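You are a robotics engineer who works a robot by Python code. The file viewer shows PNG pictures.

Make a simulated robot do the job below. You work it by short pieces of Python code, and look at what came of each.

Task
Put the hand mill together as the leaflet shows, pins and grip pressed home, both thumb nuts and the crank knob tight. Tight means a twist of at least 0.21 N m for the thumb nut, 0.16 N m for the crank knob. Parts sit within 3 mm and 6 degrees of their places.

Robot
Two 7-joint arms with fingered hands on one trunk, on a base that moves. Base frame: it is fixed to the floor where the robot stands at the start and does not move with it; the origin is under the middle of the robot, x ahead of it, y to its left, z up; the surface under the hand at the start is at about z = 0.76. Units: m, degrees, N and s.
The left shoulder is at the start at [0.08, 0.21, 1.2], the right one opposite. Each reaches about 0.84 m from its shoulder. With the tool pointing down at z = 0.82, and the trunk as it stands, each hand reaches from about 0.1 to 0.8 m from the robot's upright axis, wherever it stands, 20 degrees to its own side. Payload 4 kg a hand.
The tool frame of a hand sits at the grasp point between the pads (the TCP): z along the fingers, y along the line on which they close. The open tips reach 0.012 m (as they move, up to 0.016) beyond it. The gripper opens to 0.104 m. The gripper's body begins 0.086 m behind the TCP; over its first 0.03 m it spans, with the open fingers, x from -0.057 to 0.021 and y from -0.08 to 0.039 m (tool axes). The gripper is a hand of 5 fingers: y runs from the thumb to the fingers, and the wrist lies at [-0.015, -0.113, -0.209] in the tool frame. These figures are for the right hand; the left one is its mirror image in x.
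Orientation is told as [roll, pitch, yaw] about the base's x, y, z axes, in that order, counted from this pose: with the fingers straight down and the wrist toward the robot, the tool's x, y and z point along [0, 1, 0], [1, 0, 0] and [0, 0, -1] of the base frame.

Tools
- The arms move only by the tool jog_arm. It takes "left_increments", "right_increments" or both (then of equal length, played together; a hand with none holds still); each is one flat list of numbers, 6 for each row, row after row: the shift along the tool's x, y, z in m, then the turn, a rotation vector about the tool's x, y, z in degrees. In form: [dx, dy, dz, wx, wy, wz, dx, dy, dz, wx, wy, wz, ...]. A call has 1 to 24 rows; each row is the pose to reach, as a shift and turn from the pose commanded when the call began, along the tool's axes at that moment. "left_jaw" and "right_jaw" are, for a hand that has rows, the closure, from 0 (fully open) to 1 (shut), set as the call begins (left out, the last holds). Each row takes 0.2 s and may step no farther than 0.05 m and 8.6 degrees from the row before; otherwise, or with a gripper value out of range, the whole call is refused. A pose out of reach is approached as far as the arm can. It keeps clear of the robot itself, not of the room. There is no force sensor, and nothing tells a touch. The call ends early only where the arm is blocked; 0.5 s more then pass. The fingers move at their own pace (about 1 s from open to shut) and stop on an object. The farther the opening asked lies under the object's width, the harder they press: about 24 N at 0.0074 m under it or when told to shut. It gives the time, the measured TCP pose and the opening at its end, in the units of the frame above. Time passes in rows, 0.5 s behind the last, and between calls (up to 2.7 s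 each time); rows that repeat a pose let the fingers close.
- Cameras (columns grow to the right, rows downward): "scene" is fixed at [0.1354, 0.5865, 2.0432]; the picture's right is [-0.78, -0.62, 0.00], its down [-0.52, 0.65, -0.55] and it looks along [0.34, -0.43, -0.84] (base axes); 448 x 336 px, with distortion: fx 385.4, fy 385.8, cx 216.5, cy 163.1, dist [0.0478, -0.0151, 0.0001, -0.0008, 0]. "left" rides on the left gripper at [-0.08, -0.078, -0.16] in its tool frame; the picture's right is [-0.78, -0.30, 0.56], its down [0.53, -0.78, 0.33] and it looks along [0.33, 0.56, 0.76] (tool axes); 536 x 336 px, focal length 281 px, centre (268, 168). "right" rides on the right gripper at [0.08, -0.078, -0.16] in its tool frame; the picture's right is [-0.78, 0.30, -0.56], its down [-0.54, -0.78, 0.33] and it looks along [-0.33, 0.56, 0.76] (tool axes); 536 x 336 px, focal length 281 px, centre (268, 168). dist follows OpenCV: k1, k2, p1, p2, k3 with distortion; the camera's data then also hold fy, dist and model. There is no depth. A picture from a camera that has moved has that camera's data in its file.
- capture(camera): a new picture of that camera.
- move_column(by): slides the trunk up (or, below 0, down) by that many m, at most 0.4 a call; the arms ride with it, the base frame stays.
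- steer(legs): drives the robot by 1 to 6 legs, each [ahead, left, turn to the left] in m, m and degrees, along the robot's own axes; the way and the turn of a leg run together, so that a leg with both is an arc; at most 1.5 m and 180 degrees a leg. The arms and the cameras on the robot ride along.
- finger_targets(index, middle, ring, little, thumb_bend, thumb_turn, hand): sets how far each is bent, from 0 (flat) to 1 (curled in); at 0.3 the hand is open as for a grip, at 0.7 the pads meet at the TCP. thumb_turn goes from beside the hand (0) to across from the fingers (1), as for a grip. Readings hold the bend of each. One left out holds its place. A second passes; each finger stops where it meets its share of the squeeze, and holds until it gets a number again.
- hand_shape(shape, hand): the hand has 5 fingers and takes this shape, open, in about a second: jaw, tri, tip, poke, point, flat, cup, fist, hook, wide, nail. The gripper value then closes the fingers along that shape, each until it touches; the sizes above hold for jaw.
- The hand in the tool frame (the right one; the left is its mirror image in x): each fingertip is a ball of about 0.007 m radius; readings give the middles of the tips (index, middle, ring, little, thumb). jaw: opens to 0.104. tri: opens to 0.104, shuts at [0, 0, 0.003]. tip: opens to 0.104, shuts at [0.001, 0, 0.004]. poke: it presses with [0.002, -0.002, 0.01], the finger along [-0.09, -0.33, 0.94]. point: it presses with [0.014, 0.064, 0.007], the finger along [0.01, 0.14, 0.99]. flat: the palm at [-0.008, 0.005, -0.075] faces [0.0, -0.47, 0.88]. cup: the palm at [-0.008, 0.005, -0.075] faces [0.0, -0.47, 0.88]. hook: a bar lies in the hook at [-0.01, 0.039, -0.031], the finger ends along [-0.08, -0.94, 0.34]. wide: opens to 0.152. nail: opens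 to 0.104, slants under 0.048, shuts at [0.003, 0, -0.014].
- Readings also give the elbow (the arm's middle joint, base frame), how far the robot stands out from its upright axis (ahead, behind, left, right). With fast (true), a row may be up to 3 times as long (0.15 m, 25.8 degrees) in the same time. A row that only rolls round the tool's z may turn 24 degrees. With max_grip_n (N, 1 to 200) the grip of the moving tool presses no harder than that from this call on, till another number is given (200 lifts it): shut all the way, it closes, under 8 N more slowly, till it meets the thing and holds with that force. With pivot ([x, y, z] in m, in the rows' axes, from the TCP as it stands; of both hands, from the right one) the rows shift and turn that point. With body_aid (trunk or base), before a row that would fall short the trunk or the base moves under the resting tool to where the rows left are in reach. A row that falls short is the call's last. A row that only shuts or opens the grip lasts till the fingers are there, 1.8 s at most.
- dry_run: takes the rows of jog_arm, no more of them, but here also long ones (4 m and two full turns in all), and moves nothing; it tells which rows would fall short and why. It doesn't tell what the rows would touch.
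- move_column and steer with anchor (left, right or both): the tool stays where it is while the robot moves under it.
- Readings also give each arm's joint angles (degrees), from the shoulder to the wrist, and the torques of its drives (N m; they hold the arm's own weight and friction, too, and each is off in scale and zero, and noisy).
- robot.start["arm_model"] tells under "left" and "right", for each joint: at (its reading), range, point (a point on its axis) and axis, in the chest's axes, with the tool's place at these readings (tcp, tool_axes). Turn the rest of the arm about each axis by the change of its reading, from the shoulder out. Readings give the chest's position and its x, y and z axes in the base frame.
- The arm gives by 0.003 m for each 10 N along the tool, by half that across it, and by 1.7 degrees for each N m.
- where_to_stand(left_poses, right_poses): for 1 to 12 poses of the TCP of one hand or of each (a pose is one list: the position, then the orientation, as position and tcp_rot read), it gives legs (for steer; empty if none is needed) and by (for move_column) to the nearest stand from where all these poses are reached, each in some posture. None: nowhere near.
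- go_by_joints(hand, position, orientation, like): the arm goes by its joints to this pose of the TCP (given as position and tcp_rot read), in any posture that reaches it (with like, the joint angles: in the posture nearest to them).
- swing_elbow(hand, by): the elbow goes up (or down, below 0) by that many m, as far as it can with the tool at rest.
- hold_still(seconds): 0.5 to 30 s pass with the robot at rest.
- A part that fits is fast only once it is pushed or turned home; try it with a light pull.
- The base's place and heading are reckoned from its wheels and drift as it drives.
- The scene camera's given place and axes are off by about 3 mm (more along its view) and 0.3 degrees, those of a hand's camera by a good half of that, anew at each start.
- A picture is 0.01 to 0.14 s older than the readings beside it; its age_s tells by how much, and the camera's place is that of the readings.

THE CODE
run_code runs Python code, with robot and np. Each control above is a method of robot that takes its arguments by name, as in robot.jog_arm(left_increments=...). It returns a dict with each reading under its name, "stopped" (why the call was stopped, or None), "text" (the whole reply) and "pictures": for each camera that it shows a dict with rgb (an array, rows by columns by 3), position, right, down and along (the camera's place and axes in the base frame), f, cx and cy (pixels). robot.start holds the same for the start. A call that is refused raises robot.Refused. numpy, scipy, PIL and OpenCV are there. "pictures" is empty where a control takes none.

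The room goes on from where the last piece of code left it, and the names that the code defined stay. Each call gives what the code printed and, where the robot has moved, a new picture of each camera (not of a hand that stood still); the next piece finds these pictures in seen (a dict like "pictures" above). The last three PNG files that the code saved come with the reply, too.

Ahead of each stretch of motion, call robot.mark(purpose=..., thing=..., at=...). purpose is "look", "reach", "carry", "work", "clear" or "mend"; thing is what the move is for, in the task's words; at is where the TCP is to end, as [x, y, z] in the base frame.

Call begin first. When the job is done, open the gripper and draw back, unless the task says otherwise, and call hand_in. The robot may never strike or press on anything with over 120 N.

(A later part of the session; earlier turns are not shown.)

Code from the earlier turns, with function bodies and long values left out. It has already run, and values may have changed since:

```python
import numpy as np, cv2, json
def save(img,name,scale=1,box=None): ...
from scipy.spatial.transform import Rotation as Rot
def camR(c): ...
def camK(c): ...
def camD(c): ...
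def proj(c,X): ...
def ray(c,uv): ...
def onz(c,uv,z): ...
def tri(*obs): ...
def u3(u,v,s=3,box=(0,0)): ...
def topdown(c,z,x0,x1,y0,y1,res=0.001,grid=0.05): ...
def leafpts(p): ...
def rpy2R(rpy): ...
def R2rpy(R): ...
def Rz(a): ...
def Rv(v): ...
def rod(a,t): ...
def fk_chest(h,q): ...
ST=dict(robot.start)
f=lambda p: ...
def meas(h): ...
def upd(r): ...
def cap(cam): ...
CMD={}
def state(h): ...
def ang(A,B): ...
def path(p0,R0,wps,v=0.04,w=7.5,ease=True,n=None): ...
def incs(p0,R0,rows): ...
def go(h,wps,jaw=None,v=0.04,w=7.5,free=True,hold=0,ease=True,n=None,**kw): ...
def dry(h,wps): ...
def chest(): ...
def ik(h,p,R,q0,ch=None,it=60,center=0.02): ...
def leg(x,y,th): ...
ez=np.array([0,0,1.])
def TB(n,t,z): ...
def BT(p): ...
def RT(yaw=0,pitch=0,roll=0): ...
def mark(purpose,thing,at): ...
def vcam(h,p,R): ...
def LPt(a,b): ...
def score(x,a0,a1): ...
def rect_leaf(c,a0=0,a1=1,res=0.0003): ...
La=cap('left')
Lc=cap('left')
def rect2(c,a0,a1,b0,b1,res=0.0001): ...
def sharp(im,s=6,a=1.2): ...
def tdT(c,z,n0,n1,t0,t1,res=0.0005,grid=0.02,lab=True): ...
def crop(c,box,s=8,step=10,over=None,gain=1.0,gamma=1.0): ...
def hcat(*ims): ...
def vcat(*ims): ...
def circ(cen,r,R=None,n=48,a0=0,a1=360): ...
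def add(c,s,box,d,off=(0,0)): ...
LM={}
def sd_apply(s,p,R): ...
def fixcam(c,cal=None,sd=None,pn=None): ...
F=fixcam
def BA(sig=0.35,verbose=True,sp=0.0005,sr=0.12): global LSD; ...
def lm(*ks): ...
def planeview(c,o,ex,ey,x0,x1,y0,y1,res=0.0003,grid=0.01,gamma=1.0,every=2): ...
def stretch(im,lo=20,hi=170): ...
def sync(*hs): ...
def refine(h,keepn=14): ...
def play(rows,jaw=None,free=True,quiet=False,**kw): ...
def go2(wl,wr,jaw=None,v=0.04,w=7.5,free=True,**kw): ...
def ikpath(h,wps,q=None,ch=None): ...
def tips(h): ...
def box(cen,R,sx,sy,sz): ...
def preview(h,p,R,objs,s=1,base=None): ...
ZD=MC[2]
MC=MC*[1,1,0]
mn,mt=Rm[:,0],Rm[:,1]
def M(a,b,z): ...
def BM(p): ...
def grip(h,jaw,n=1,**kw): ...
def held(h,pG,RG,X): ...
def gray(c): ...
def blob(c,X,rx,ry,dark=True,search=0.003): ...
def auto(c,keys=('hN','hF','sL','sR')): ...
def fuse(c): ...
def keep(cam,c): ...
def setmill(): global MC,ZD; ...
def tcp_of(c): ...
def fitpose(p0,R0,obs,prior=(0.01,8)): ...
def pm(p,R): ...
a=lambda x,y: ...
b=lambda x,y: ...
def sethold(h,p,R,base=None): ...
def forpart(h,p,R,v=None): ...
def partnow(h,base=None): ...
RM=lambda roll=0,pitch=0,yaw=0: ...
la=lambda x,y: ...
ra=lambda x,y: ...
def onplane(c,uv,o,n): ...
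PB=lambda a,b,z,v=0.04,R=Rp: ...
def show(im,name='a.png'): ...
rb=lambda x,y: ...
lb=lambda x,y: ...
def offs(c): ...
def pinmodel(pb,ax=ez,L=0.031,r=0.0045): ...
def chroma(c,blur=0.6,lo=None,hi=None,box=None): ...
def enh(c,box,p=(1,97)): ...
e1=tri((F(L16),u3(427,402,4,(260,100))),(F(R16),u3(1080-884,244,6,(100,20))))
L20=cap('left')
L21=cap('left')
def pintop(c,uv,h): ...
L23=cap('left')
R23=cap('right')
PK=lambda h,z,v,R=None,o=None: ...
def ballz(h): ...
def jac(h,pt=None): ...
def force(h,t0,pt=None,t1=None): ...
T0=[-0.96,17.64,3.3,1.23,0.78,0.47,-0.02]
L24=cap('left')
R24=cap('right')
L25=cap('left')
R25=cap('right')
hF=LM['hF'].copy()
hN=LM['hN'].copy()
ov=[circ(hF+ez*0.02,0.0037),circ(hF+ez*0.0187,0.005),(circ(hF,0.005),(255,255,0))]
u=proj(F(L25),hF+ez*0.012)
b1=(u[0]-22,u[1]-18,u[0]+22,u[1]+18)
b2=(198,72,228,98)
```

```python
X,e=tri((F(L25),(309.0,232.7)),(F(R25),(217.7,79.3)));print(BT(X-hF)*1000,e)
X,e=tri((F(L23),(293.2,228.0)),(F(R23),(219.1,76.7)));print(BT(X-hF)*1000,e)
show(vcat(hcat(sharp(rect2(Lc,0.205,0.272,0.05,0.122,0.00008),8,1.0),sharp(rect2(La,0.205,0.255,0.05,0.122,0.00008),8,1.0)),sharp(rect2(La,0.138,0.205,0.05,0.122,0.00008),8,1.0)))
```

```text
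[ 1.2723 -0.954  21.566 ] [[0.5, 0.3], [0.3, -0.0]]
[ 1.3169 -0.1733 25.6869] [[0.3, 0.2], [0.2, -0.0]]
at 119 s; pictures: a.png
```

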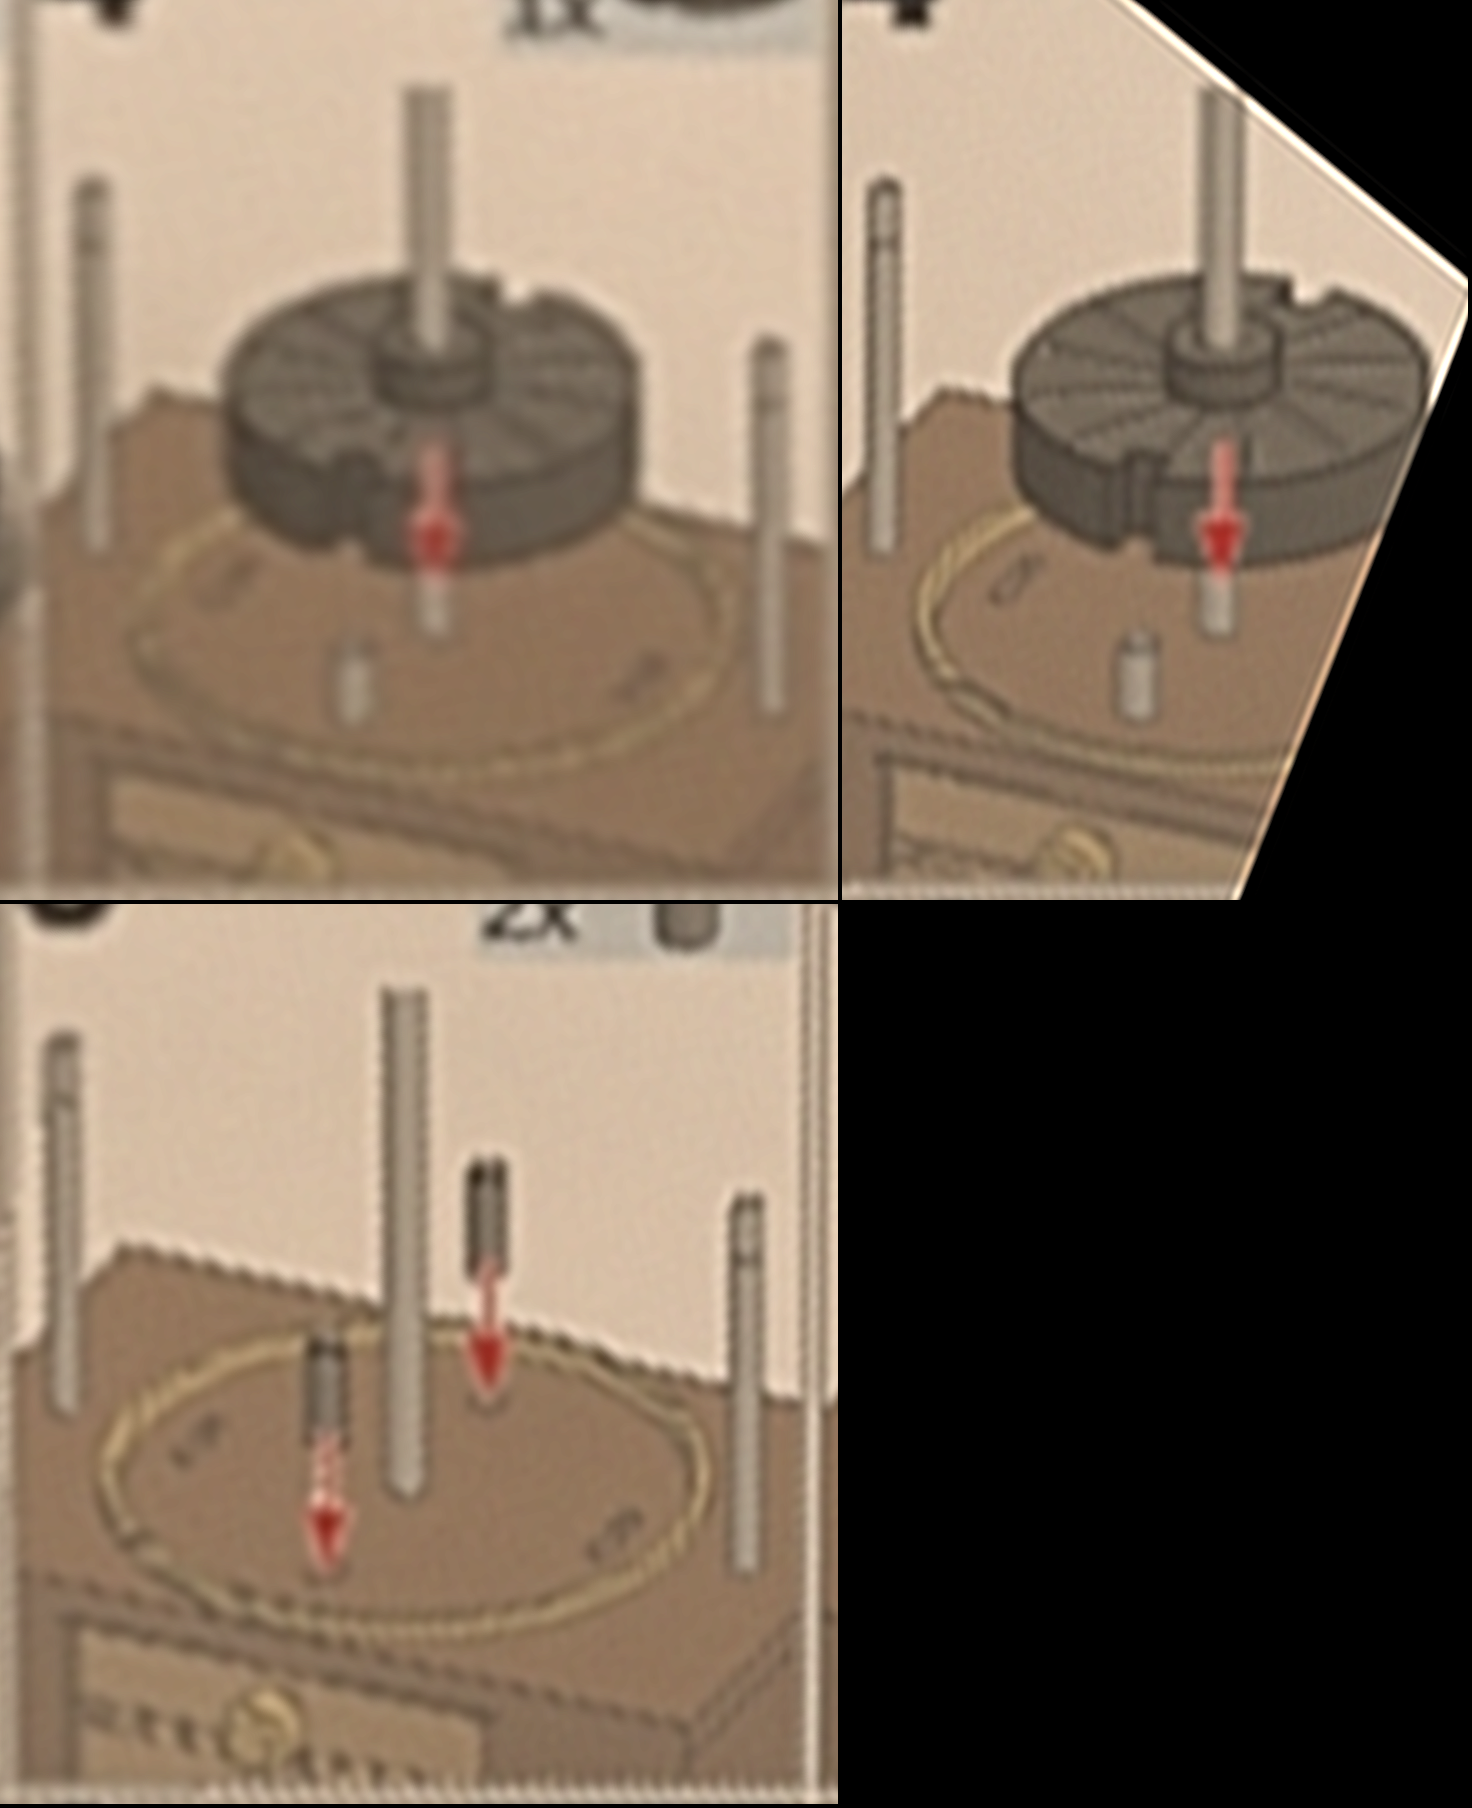

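```python
pe1=onz(F(L20),(478,269.5),ZD+0.005);
c=F(L21);show(crop(c,(410,180,520,290),8,over=[circ(MC+ez*(ZD+0.004),0.0735),circ(MC+ez*(ZD+0.004),0.079)]))
E1,E2=e1[0] if isinstance(e1,tuple) else None,None
PA,PB_=M(-0.0627,0.0327,ZD+0.005),M(-0.0448,0.0082,ZD+0.005)
pc=(PA+PB_)/2;ax=(PB_-PA)/np.linalg.norm(PB_-PA);yw=np.degrees(np.arctan2(BT(ax)[0],-BT(ax)[1]));print(yw)
Rpick=RT(yw,0,-35);Rins=RT(-90,0,55)
wp=[(M(0.05,0.03,0.97),RT(-66,-5)),(M(0.03,0.09,1.005),RT(-62)),(M(-0.05,0.13,1.0),RT(-35,0,-8)),(M(-0.10,0.07,0.94),RT(15,0,-25)),(pc+ez*0.045-ax*0.012,Rpick,0.03)]
q=ikpath('left',wp+[(pc+ez*0.005,Rpick),(M(-0.12,0.03,0.93),RT(-10,0,0)),(M(-0.09,0,0.91),RT(-70,0,35)),(hN+ez*0.025,Rins)]);r=dry('left',wp+[(pc+ez*0.005,Rpick),(M(-0.12,0.03,0.93),RT(-10,0,0)),(M(-0.09,0,0.91),RT(-70,0,35)),(hN+ez*0.025,Rins)])
assert 'every row is in reach' in r['text']
mark('mend','pin',pc+ez*0.005)
go('left',wp)
upd(robot.hand_shape(shape='tip',hand='left'))
```

```text
36.802321579475425
left [0.6784 0.2714 0.97  ] [ 14.  80. -70.  37. 100. -65. -51.] err 0.0 0.0 elbow [0.37 0.52 1.14]
left [0.6577 0.3311 1.005 ] [ 22.  82. -67.  48.  93. -73. -42.] err 0.0 0.0 elbow [0.35 0.56 1.15]
left [0.5773 0.3702 1.    ] [ 43.  75. -71.  82.  80. -69.   1.] err 0.0 0.0 elbow [0.28 0.64 1.12]
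left [0.5279 0.3096 0.94  ] [ 46.  57. -83. 108.  31. -72.  80.] err 0.0 0.0 elbow [0.24 0.63 1.03]
left [0.5676 0.2702 0.904 ] [ 29.  39. -73.  99.   1. -76. 100.] err 0.0 0.0 elbow [0.24 0.54 0.96]
left [0.5748 0.2606 0.864 ] [ 26.  33. -70.  92.  -5. -69.  99.] err 0.0 0.0 elbow [0.22 0.52 0.94]
left [0.5084 0.2694 0.93  ] [ 29.  65. -83. 103.  36. -82.  58.] err 0.0 0.0 elbow [0.31 0.58 1.07]
left [0.5387 0.2398 0.91  ] [ 32.  62. -90. 100.  31. -55.  -7.] err 0.0 0.0 elbow [0.3  0.59 1.06]
left [0.5789 0.2403 0.8791] [ 41.  51. -94.  92.  31. -27. -45.] err 0.0 0.0 elbow [0.25 0.6  1.01]
every row is in reach
left fingertips at the last pose, as now bent (base frame): [[0.627, 0.021, 0.876], [0.596, 0.038, 0.913], [0.6, 0.04, 0.931], [0.602, 0.04, 0.944], [0.592, 0.039, 0.898]]
left T [0.5659 0.2701 0.9045] w 0.0001 err mm [-1.6 -0.1  0.5] deg [ 0.   0.3 -0.1] t 123.3
at 125 s; pictures: scene, left, a.png
```

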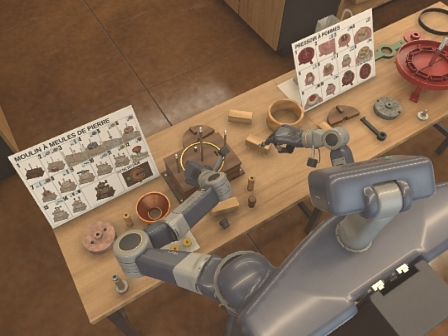

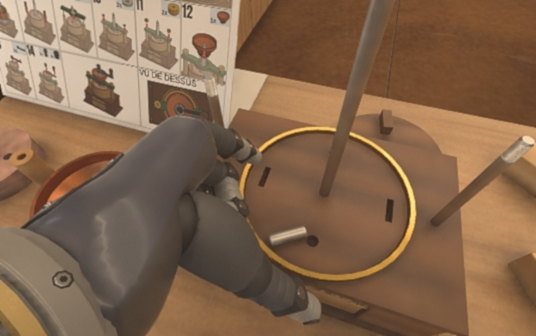

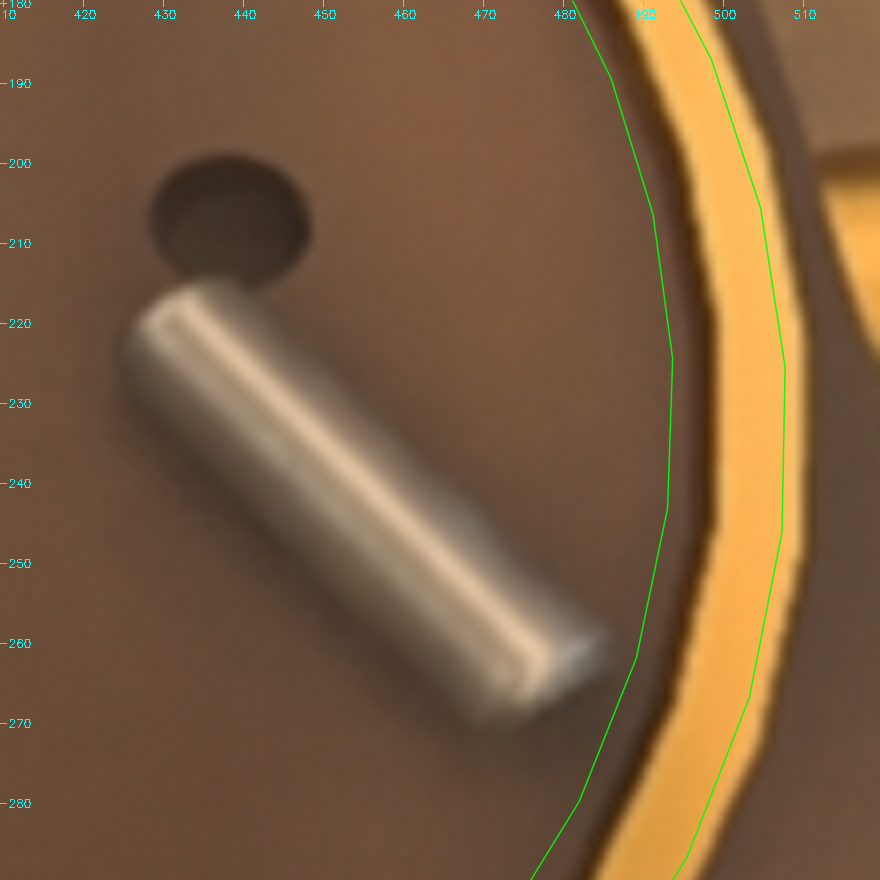

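```python
L26=cap('left');auto(L26,('hN','sL','sR'));BA(sp=0.0005,sr=0.08,verbose=False);setmill()
oL=offs(L26);print(BT(oL))
ya=Rpick[:,1];G=PA+ax*0.014+ya*0.001
def tipat(G,R): return G-R@np.array([-0.0008,0,0.0028])
go('left',[(tipat(G*[1,1,0]+ez*(ZD+0.017),Rpick)-oL*0.6,Rpick)],v=0.012,jaw=0.83,hold=2)
print(np.array(ST['left_fingertips']),ST['left_width']);print(np.array([BM(TB(*x)) for x in tips('left')]))
L27=cap('left');R27=cap('right')
Q=Rot.align_vectors([ax],[ez])[0].as_matrix();ov=[circ(PA,0.005,Q),circ(PB_,0.005,Q)]
show(hcat(crop(F(L27),(220,170,340,280),8,over=ov,gamma=0.7),crop(F(R27),(100,20,200,110),10,over=ov,gamma=0.7)))
```

```text
pic 70 left
70 hN [311.2 240.3] off mm [-0.3  0.6  0. ] contrast 42 area 1.09 was None
70 sL [264.2 175.9] off mm [-0.8  0.2  0. ] contrast 52 area 0.95 was None
70 sR [389.1 209.7] off mm [-0.7  0.3  0. ] contrast 60 area 0.98 was None
 big 10 bLN [-0.5  1. ]
rms px 0.21781346733983248 prior rms 0.4224560508248306
mill [0.6287 0.2407 0.8536]
[-0.0016  0.0004  0.0004]
left T [0.5741 0.2639 0.8725] w 0.0166 err mm [-0.3  0.2  0.3] deg [ 0.   0.3 -0.2] t 130.9
[[ 0.0002  0.0153  0.004 ]
 [ 0.009  -0.003  -0.0469]
 [ 0.0254 -0.0078 -0.0558]
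 [ 0.0353 -0.0088 -0.0619]
 [ 0.0002 -0.0174  0.0033]] 0.0166
[[-0.0406  0.031   0.869 ]
 [-0.0767  0.0497  0.9059]
 [-0.0914  0.0619  0.9039]
 [-0.0991  0.0707  0.9032]
 [-0.0674  0.0121  0.8697]]
pic 71 left
pic 72 right
at 131 s; pictures: scene, left, a.png
```

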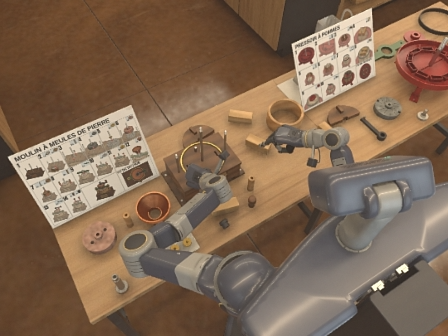

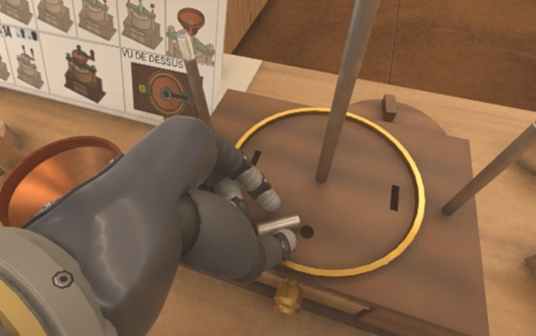

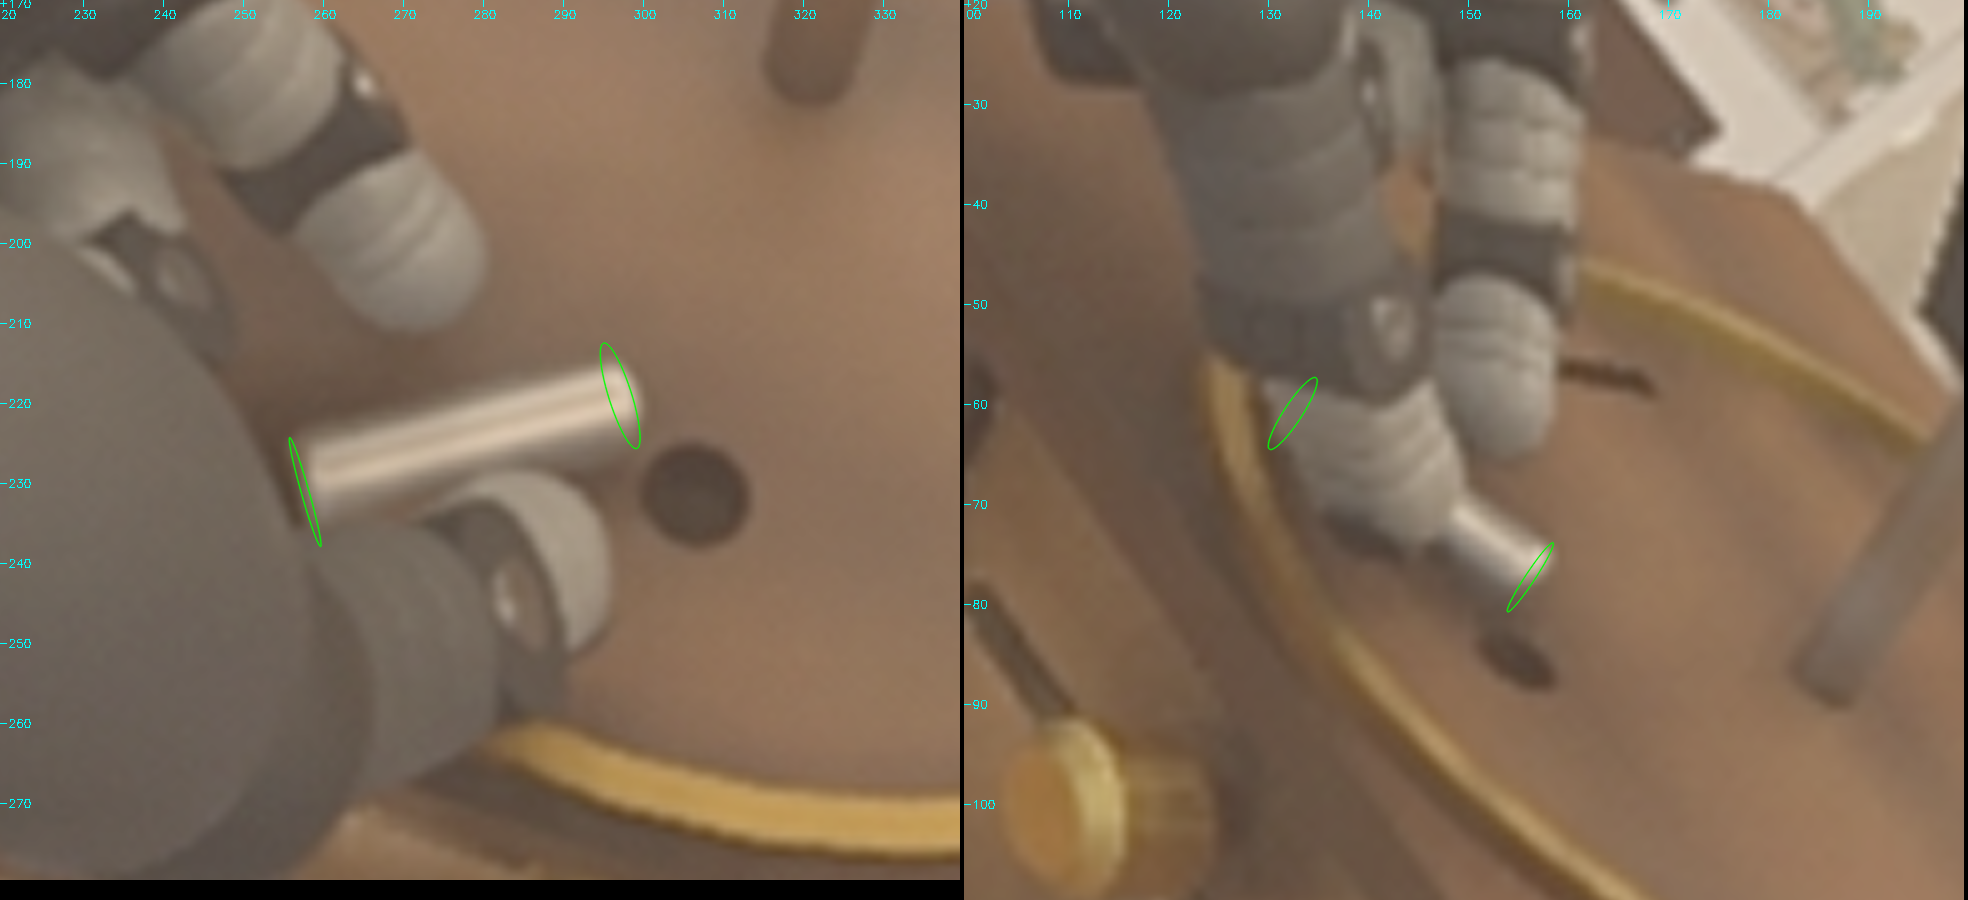

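```python
p,R=CMD['left'];p=p-ez*0.0092+ya*0.0005
go('left',[(p,R)],v=0.005,free=False,ease=False);print(np.array([BM(TB(*x)) for x in tips('left')[[0,4]]]),ST['left_joint torques'])
grip('left',1,n=5,max_grip_n=5)
L28=cap('left')
go('left',[(p+ez*0.008,R,0.004),(p+ez*0.025,R,0.008)],ease=False)
print(np.array(ST['left_fingertips'])[[0,4]],ST['left_width'])
L29=cap('left');R29=cap('right')
show(vcat(hcat(crop(F(L28),(225,170,325,260),8,gamma=0.7),crop(F(L29),(225,170,325,260),8,gamma=0.7)),crop(F(R29),(100,20,200,100),10,gamma=0.7)))
```

```text
left T [0.5741 0.2657 0.866 ] w 0.0177 err mm [-0.8  1.6  3.1] deg [-0.1  0.1 -0.4] t 131.8
[[-0.0406  0.0328  0.8626]
 [-0.0665  0.0133  0.8647]] [-0.46, 11.06, 2.04, 0.73, -0.18, -0.05, -0.18]
left grip w 0.0036 bend [0.68, 0.97, 0.99, 1.0, 0.68, 1.0] err [-0.5 -0.2  3.7] t 133.3
[[-0.0009  0.0085  0.0034]
 [ 0.0092 -0.0027 -0.0531]
 [ 0.0249 -0.0071 -0.0612]
 [ 0.0358 -0.0075 -0.0664]
 [-0.0019 -0.0099  0.003 ]]
pic 73 left
left T [0.5727 0.2634 0.8875] w 0.0 err mm [-2.2 -0.6 -0.4] deg [ 0.   0.1 -0.2] t 134.8
[[-0.0021  0.0059  0.0035]
 [-0.0003 -0.007   0.0035]] 0.0
pic 74 left
pic 75 right
at 135 s; pictures: scene, left, a.png
```

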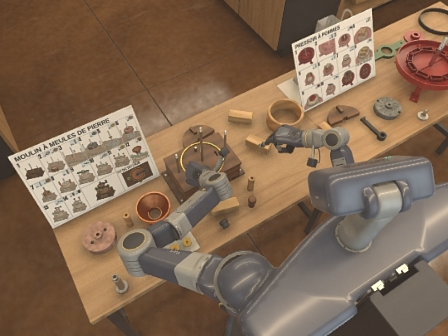

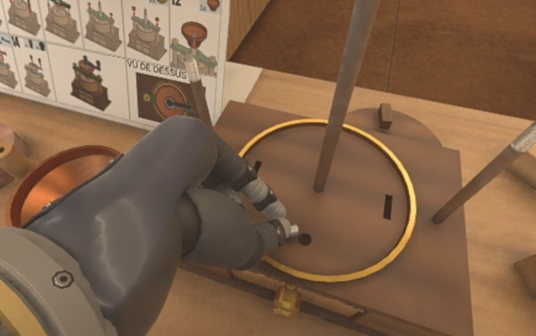

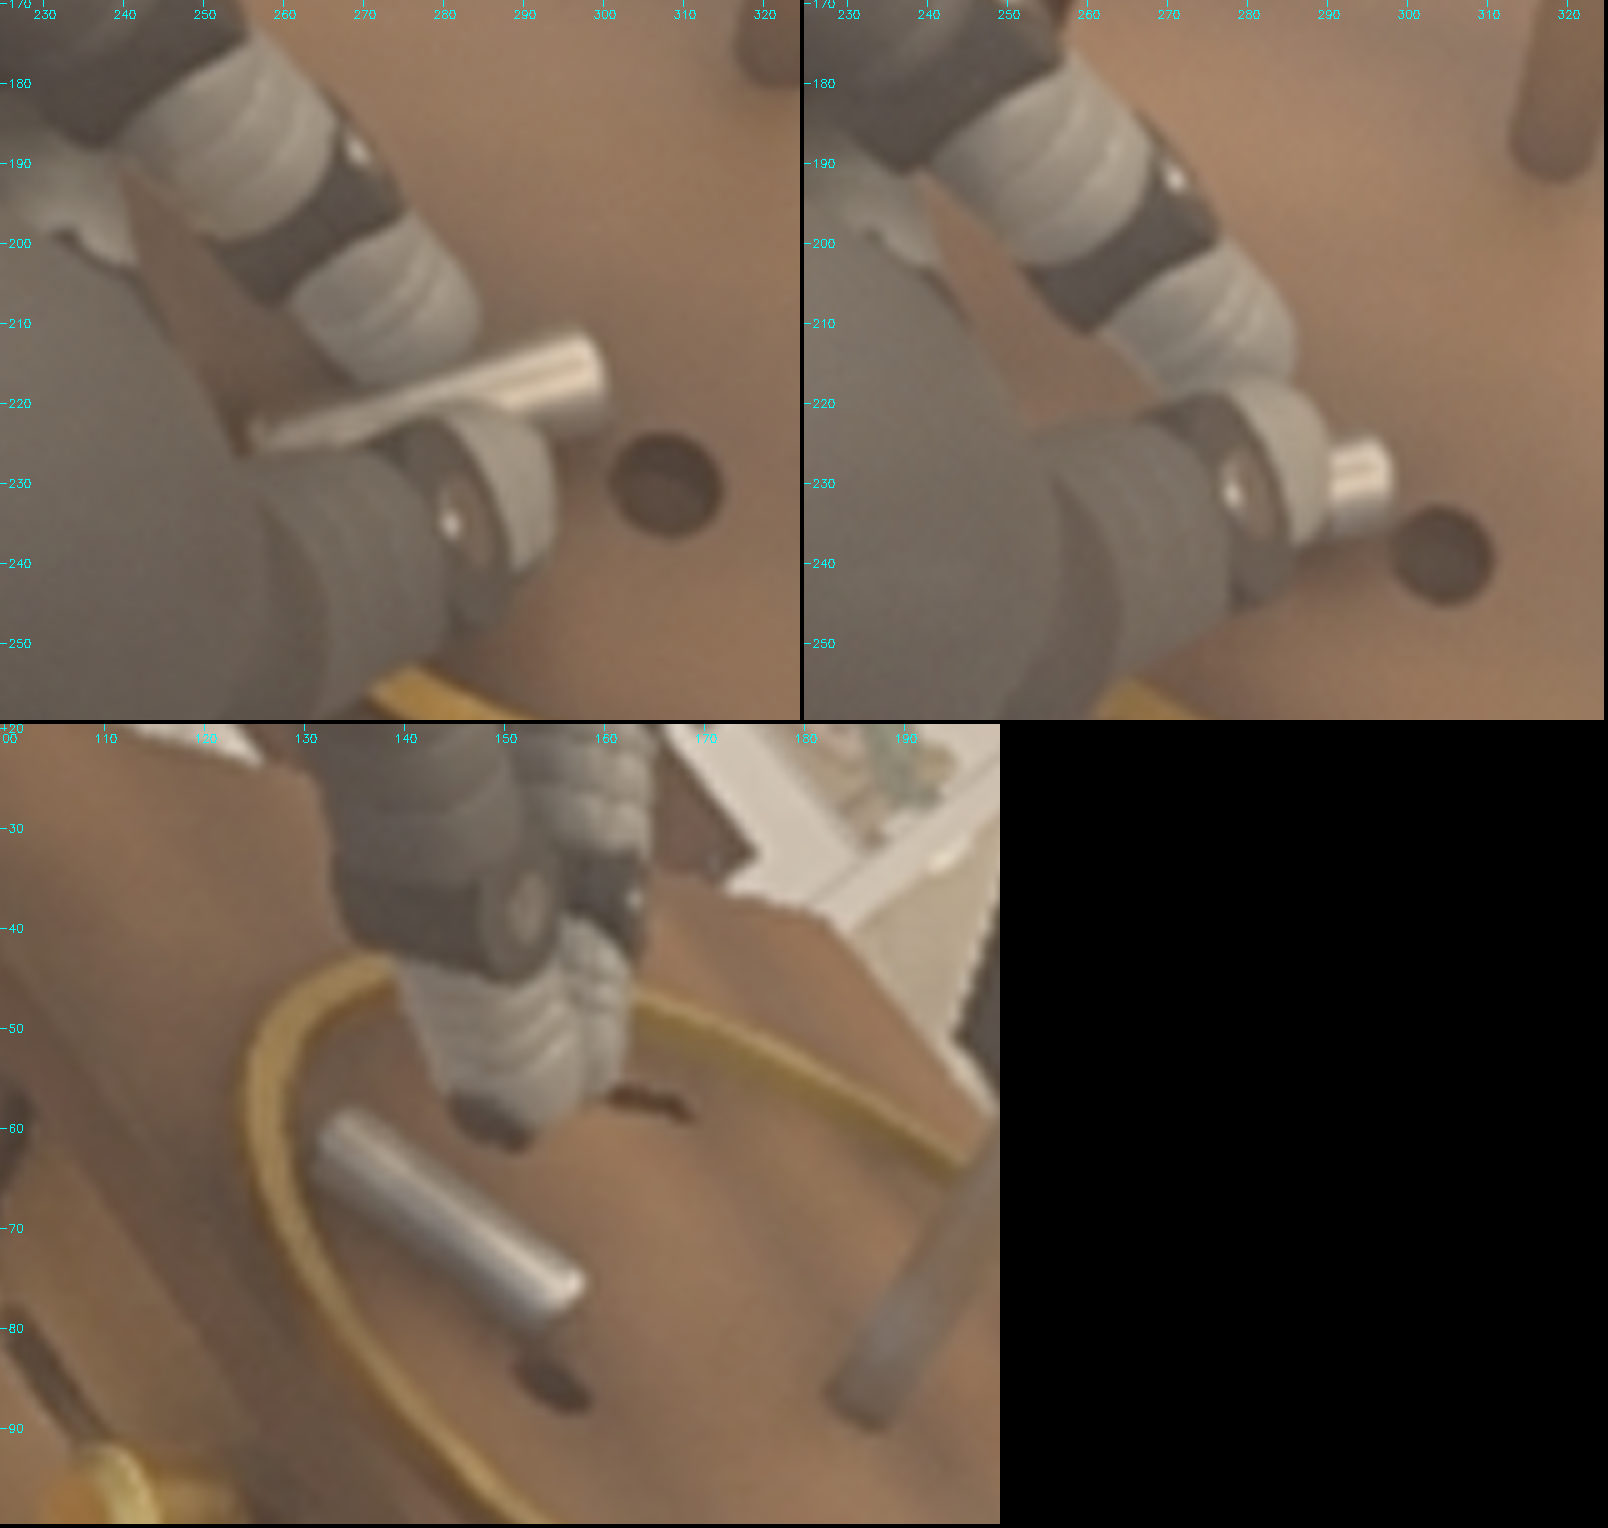

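```python
print(ST['left_joint torques']);d=np.array([-0.46,11.06,2.04,0.73,-0.18,-0.05,-0.18])-np.array(ST['left_joint torques']);print(d)
w=1/np.array([1,1,.7,.7,.1,.1,.05])
for nm,pt in dict(tips=[0,0,0.005],middle=[0.011,0.02,-0.02],ring=[0.027,0.02,-0.026],little=[0.042,0.012,-0.038],thumb=[0,-0.02,0.003]).items():
    J=jac('left',np.array(pt))[:3];Fv=np.linalg.lstsq(J.T*w[:,None],d*w,rcond=None)[0];print(nm,BT(Fv).round(1),np.linalg.norm((J.T@Fv-d)*w).round(2))
show(crop(F(R29),(60,0,240,130),8,gamma=0.7),'a.png');show(crop(F(R27),(60,0,240,130),8,gamma=0.7),'b.png')
```

```text
[-0.58, 12.2, 4.03, 0.9, -1.05, 0.07, 0.03]
[ 0.12 -1.14 -1.99 -0.17  0.87 -0.12 -0.21]
tips [-1.5 -0.1 -4.5] 1.26
middle [-1.3  0.1 -4.5] 3.61
ring [-1.4  0.4 -4.2] 4.63
little [-1.6  0.8 -4. ] 5.36
thumb [-1.7 -0.2 -4.6] 1.09
at 135 s; pictures: a.png, b.png
```

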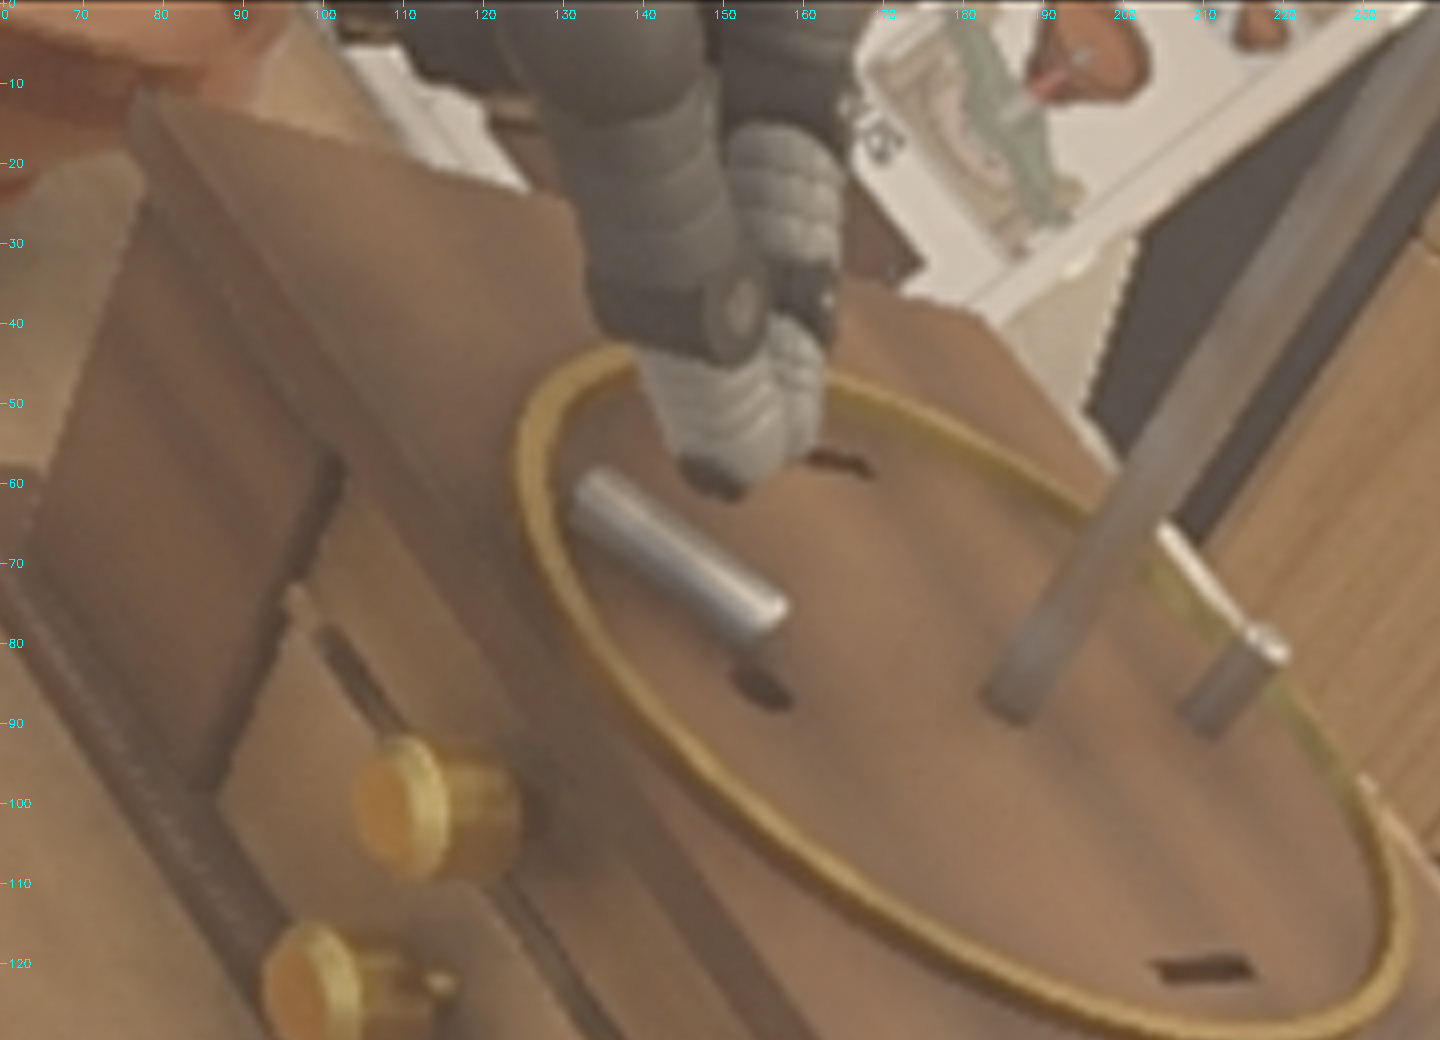

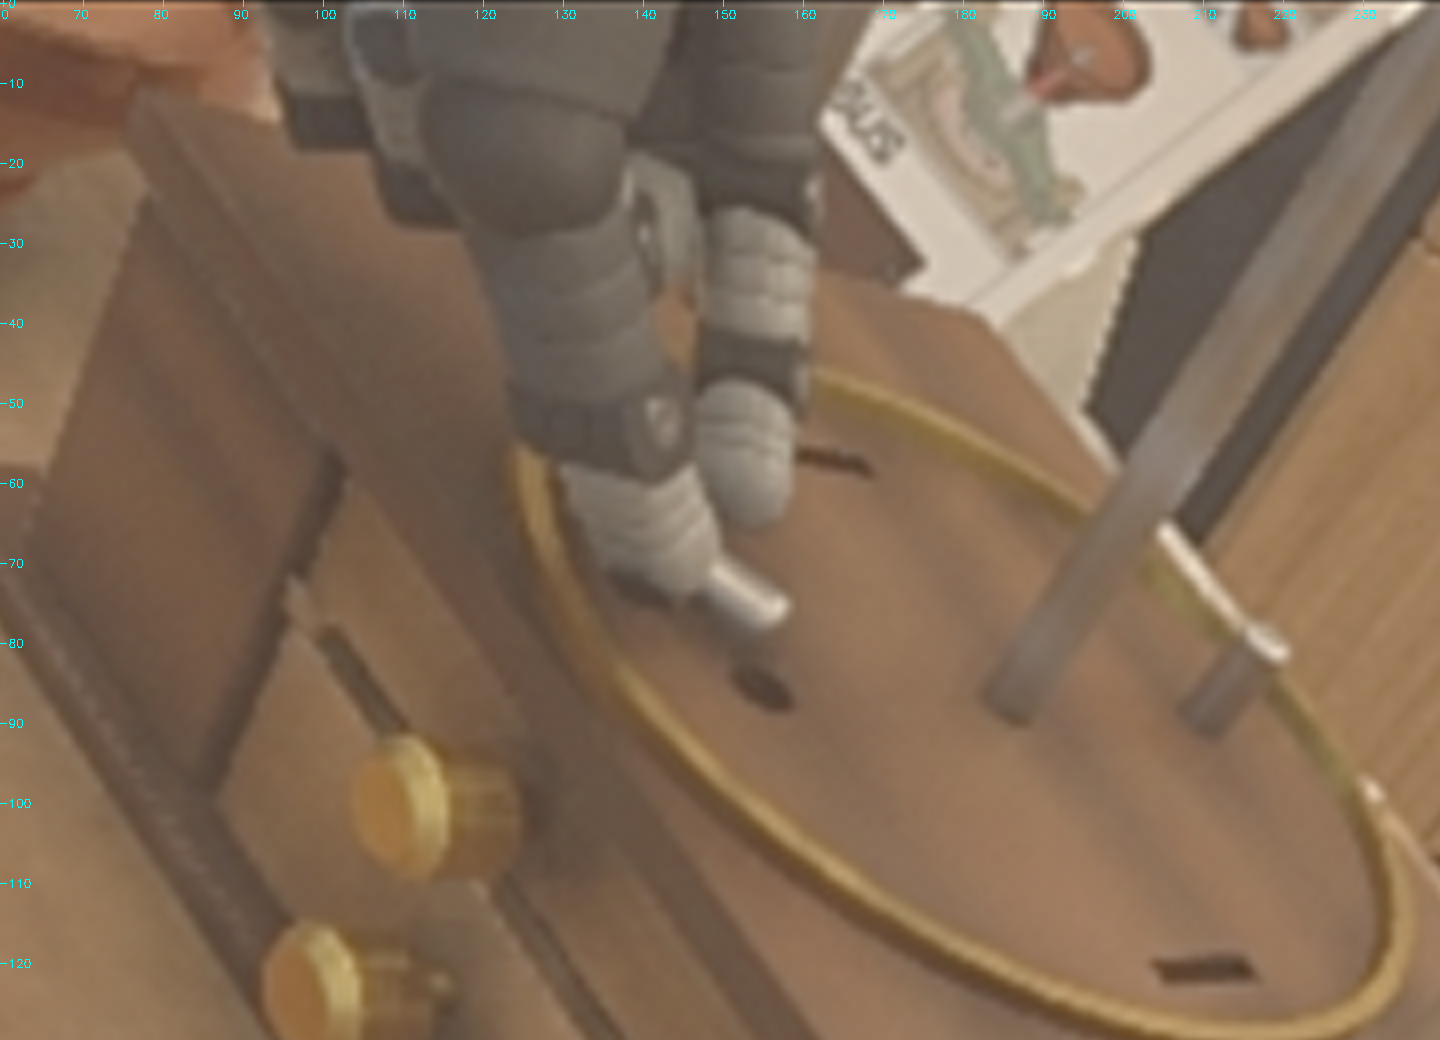

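```python
Rn=RT(yw)
mark('mend','pin',pc+ez*0.02)
go('left',[(pc+ez*0.04-ax*0.004,Rn)],jaw=0.5)
upd(robot.hand_shape(shape='nail',hand='left'));print(np.array(ST['left_fingertips']),ST['left_width'])
go('left',[(pc+ez*0.015-ax*0.004,Rn)],jaw=0.8,v=0.008,hold=2)
print(np.array(ST['left_fingertips']),ST['left_width'],ST['left_bend'],ST['left_joint torques'])
L30=cap('left');R30=cap('right')
ov=[circ(PA,0.005,Q),circ(PB_,0.005,Q)]
show(hcat(crop(F(L30),(215,160,335,280),8,over=ov,gamma=0.7),crop(F(R30),(110,10,210,110),10,over=ov,gamma=0.7)))
```

```text
left T [0.5717 0.2635 0.9002] w 0.0514 err mm [-0.6 -0.3  1.2] deg [ 0.1  0.2 -0.1] t 136.5
[[-0.0008  0.0578  0.0017]
 [ 0.0092 -0.0049 -0.0471]
 [ 0.025  -0.0076 -0.0553]
 [ 0.0368 -0.0081 -0.0622]
 [ 0.0003 -0.0592  0.0016]] 0.0907
left T [0.573  0.265  0.8755] w 0.0246 err mm [0.6 1.2 1.5] deg [ 0.   0.1 -0.1] t 139.7
[[-0.0035  0.019  -0.0148]
 [ 0.0092 -0.0049 -0.0471]
 [ 0.0259 -0.0074 -0.0549]
 [ 0.0368 -0.0081 -0.0622]
 [-0.0023 -0.0217 -0.0158]] 0.0246 [0.72, 0.93, 0.95, 0.96, 0.5, 1.0] [-0.52, 16.15, 3.55, -0.21, -0.81, -0.31, 0.02]
pic 76 left
pic 77 right
at 140 s; pictures: scene, left, a.png
```

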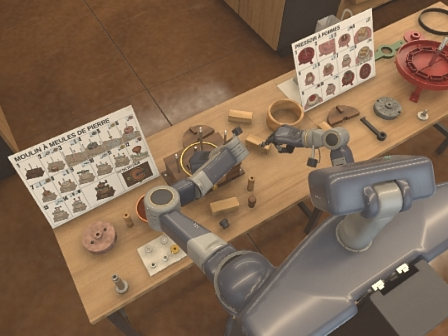

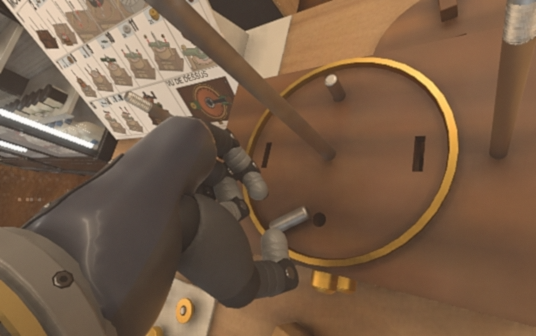

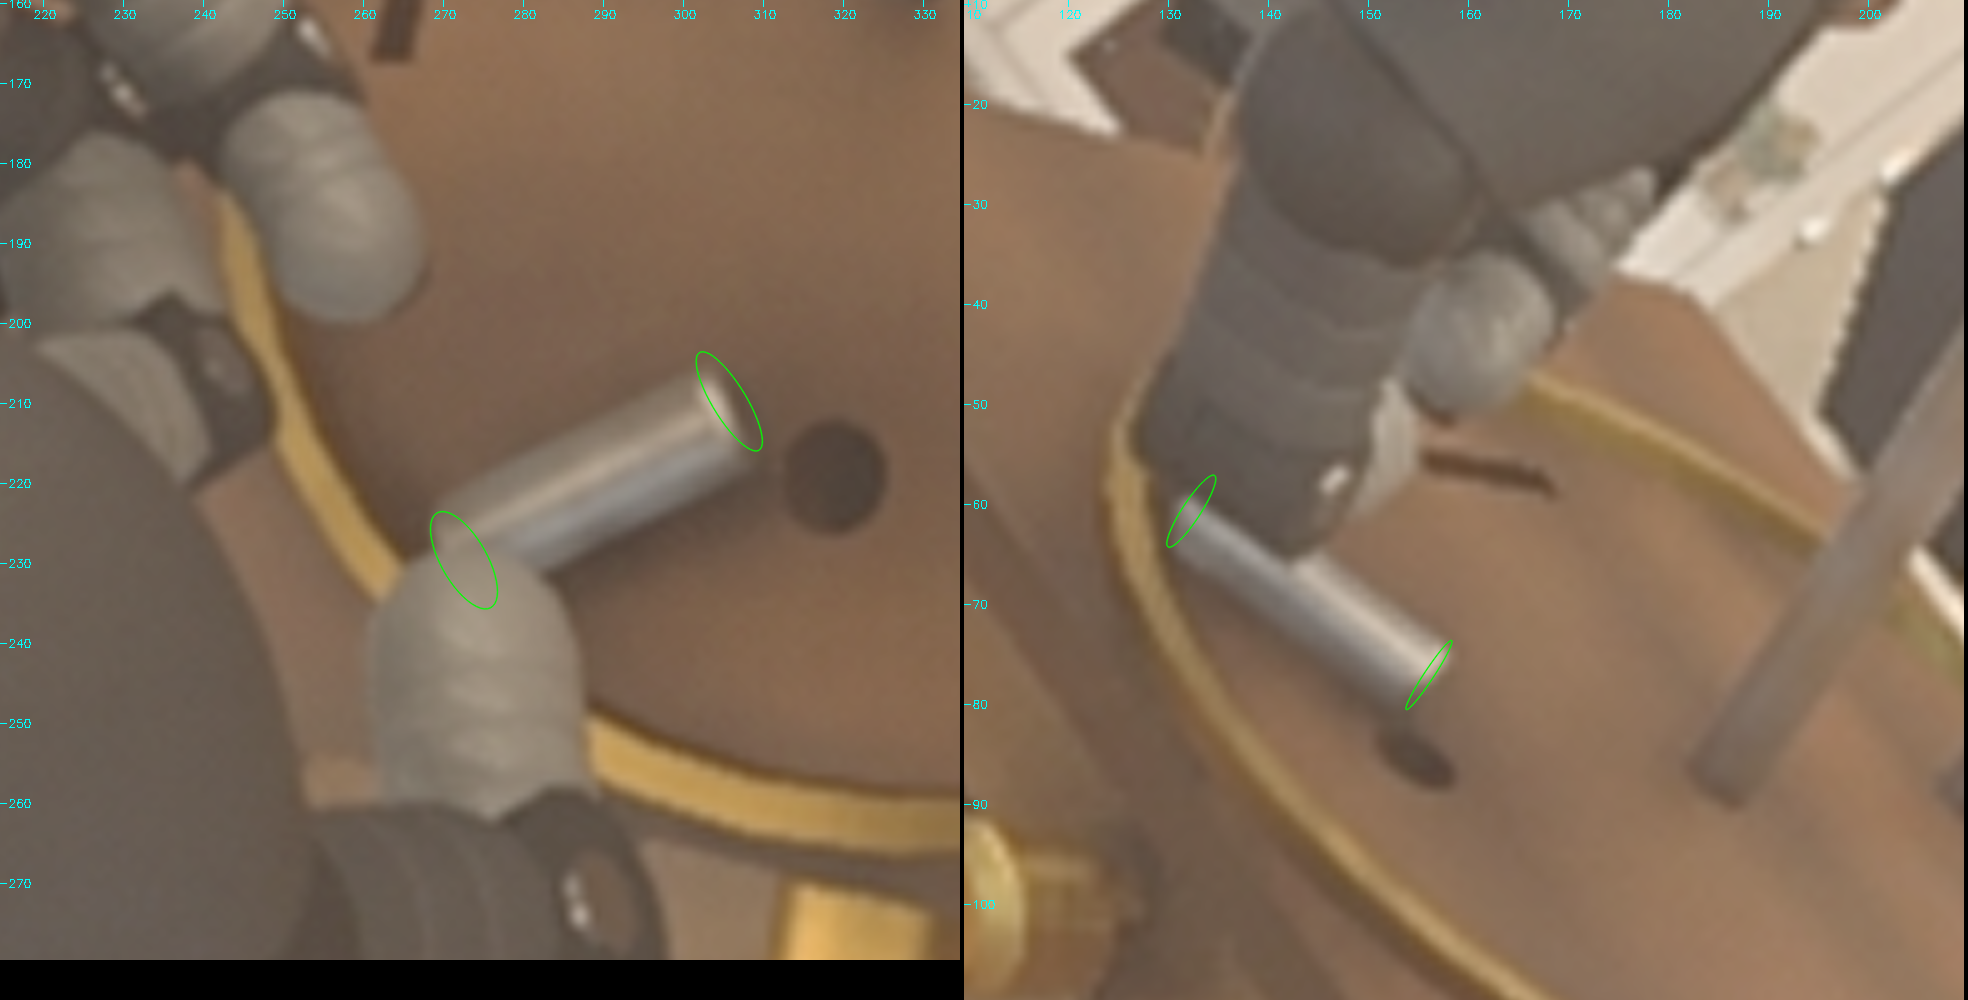

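```python
T0=list(ST['left_joint torques']);oL=offs(L30)
Gn=(PA+ax*0.0105)*[1,1,0]+Rn[:,0]*0.003+Rn[:,1]*0.0015-oL*[0.6,0.6,0]
go('left',[(Gn+ez*0.860,Rn,0.006)],jaw=0.86,hold=1)
print(np.array(ST['left_fingertips'])[[0,4]],ST['left_width'],ST['left_joint torques']);T0=list(ST['left_joint torques'])
go('left',[(Gn+ez*0.8435,Rn,0.004)],free=False,ease=False)
print(np.array([BM(TB(*x)) for x in tips('left')[[0,4]]]),force('left',T0))
L31=cap('left');R31=cap('right')
show(hcat(crop(F(L31),(215,160,335,280),8,over=ov,gamma=0.7),crop(F(R31),(110,20,200,110),10,over=ov,gamma=0.7)))
```

```text
left T [0.5711 0.2682 0.8613] w 0.0144 err mm [0.  0.7 1.3] deg [ 0.   0.1 -0.1] t 140.8
[[-0.0032  0.0137 -0.013 ]
 [-0.0034 -0.0149 -0.0149]] 0.0144 [-0.64, 15.15, 3.6, 0.21, -0.89, -0.38, 0.08]
left T [0.571  0.2664 0.8489] w 0.0143 err mm [-0.1 -1.1  5.4] deg [-0.2  0.1 -0.1] t 142.2
[[-0.0444  0.0318  0.8619]
 [-0.0667  0.0168  0.8662]] (array([  2. ,   1.1, -12.4]), array([ 0. , -0.4, -0. ,  0.3, -0. , -0.1,  0.1]))
pic 78 left
pic 79 right
at 142 s; pictures: scene, left, a.png
```

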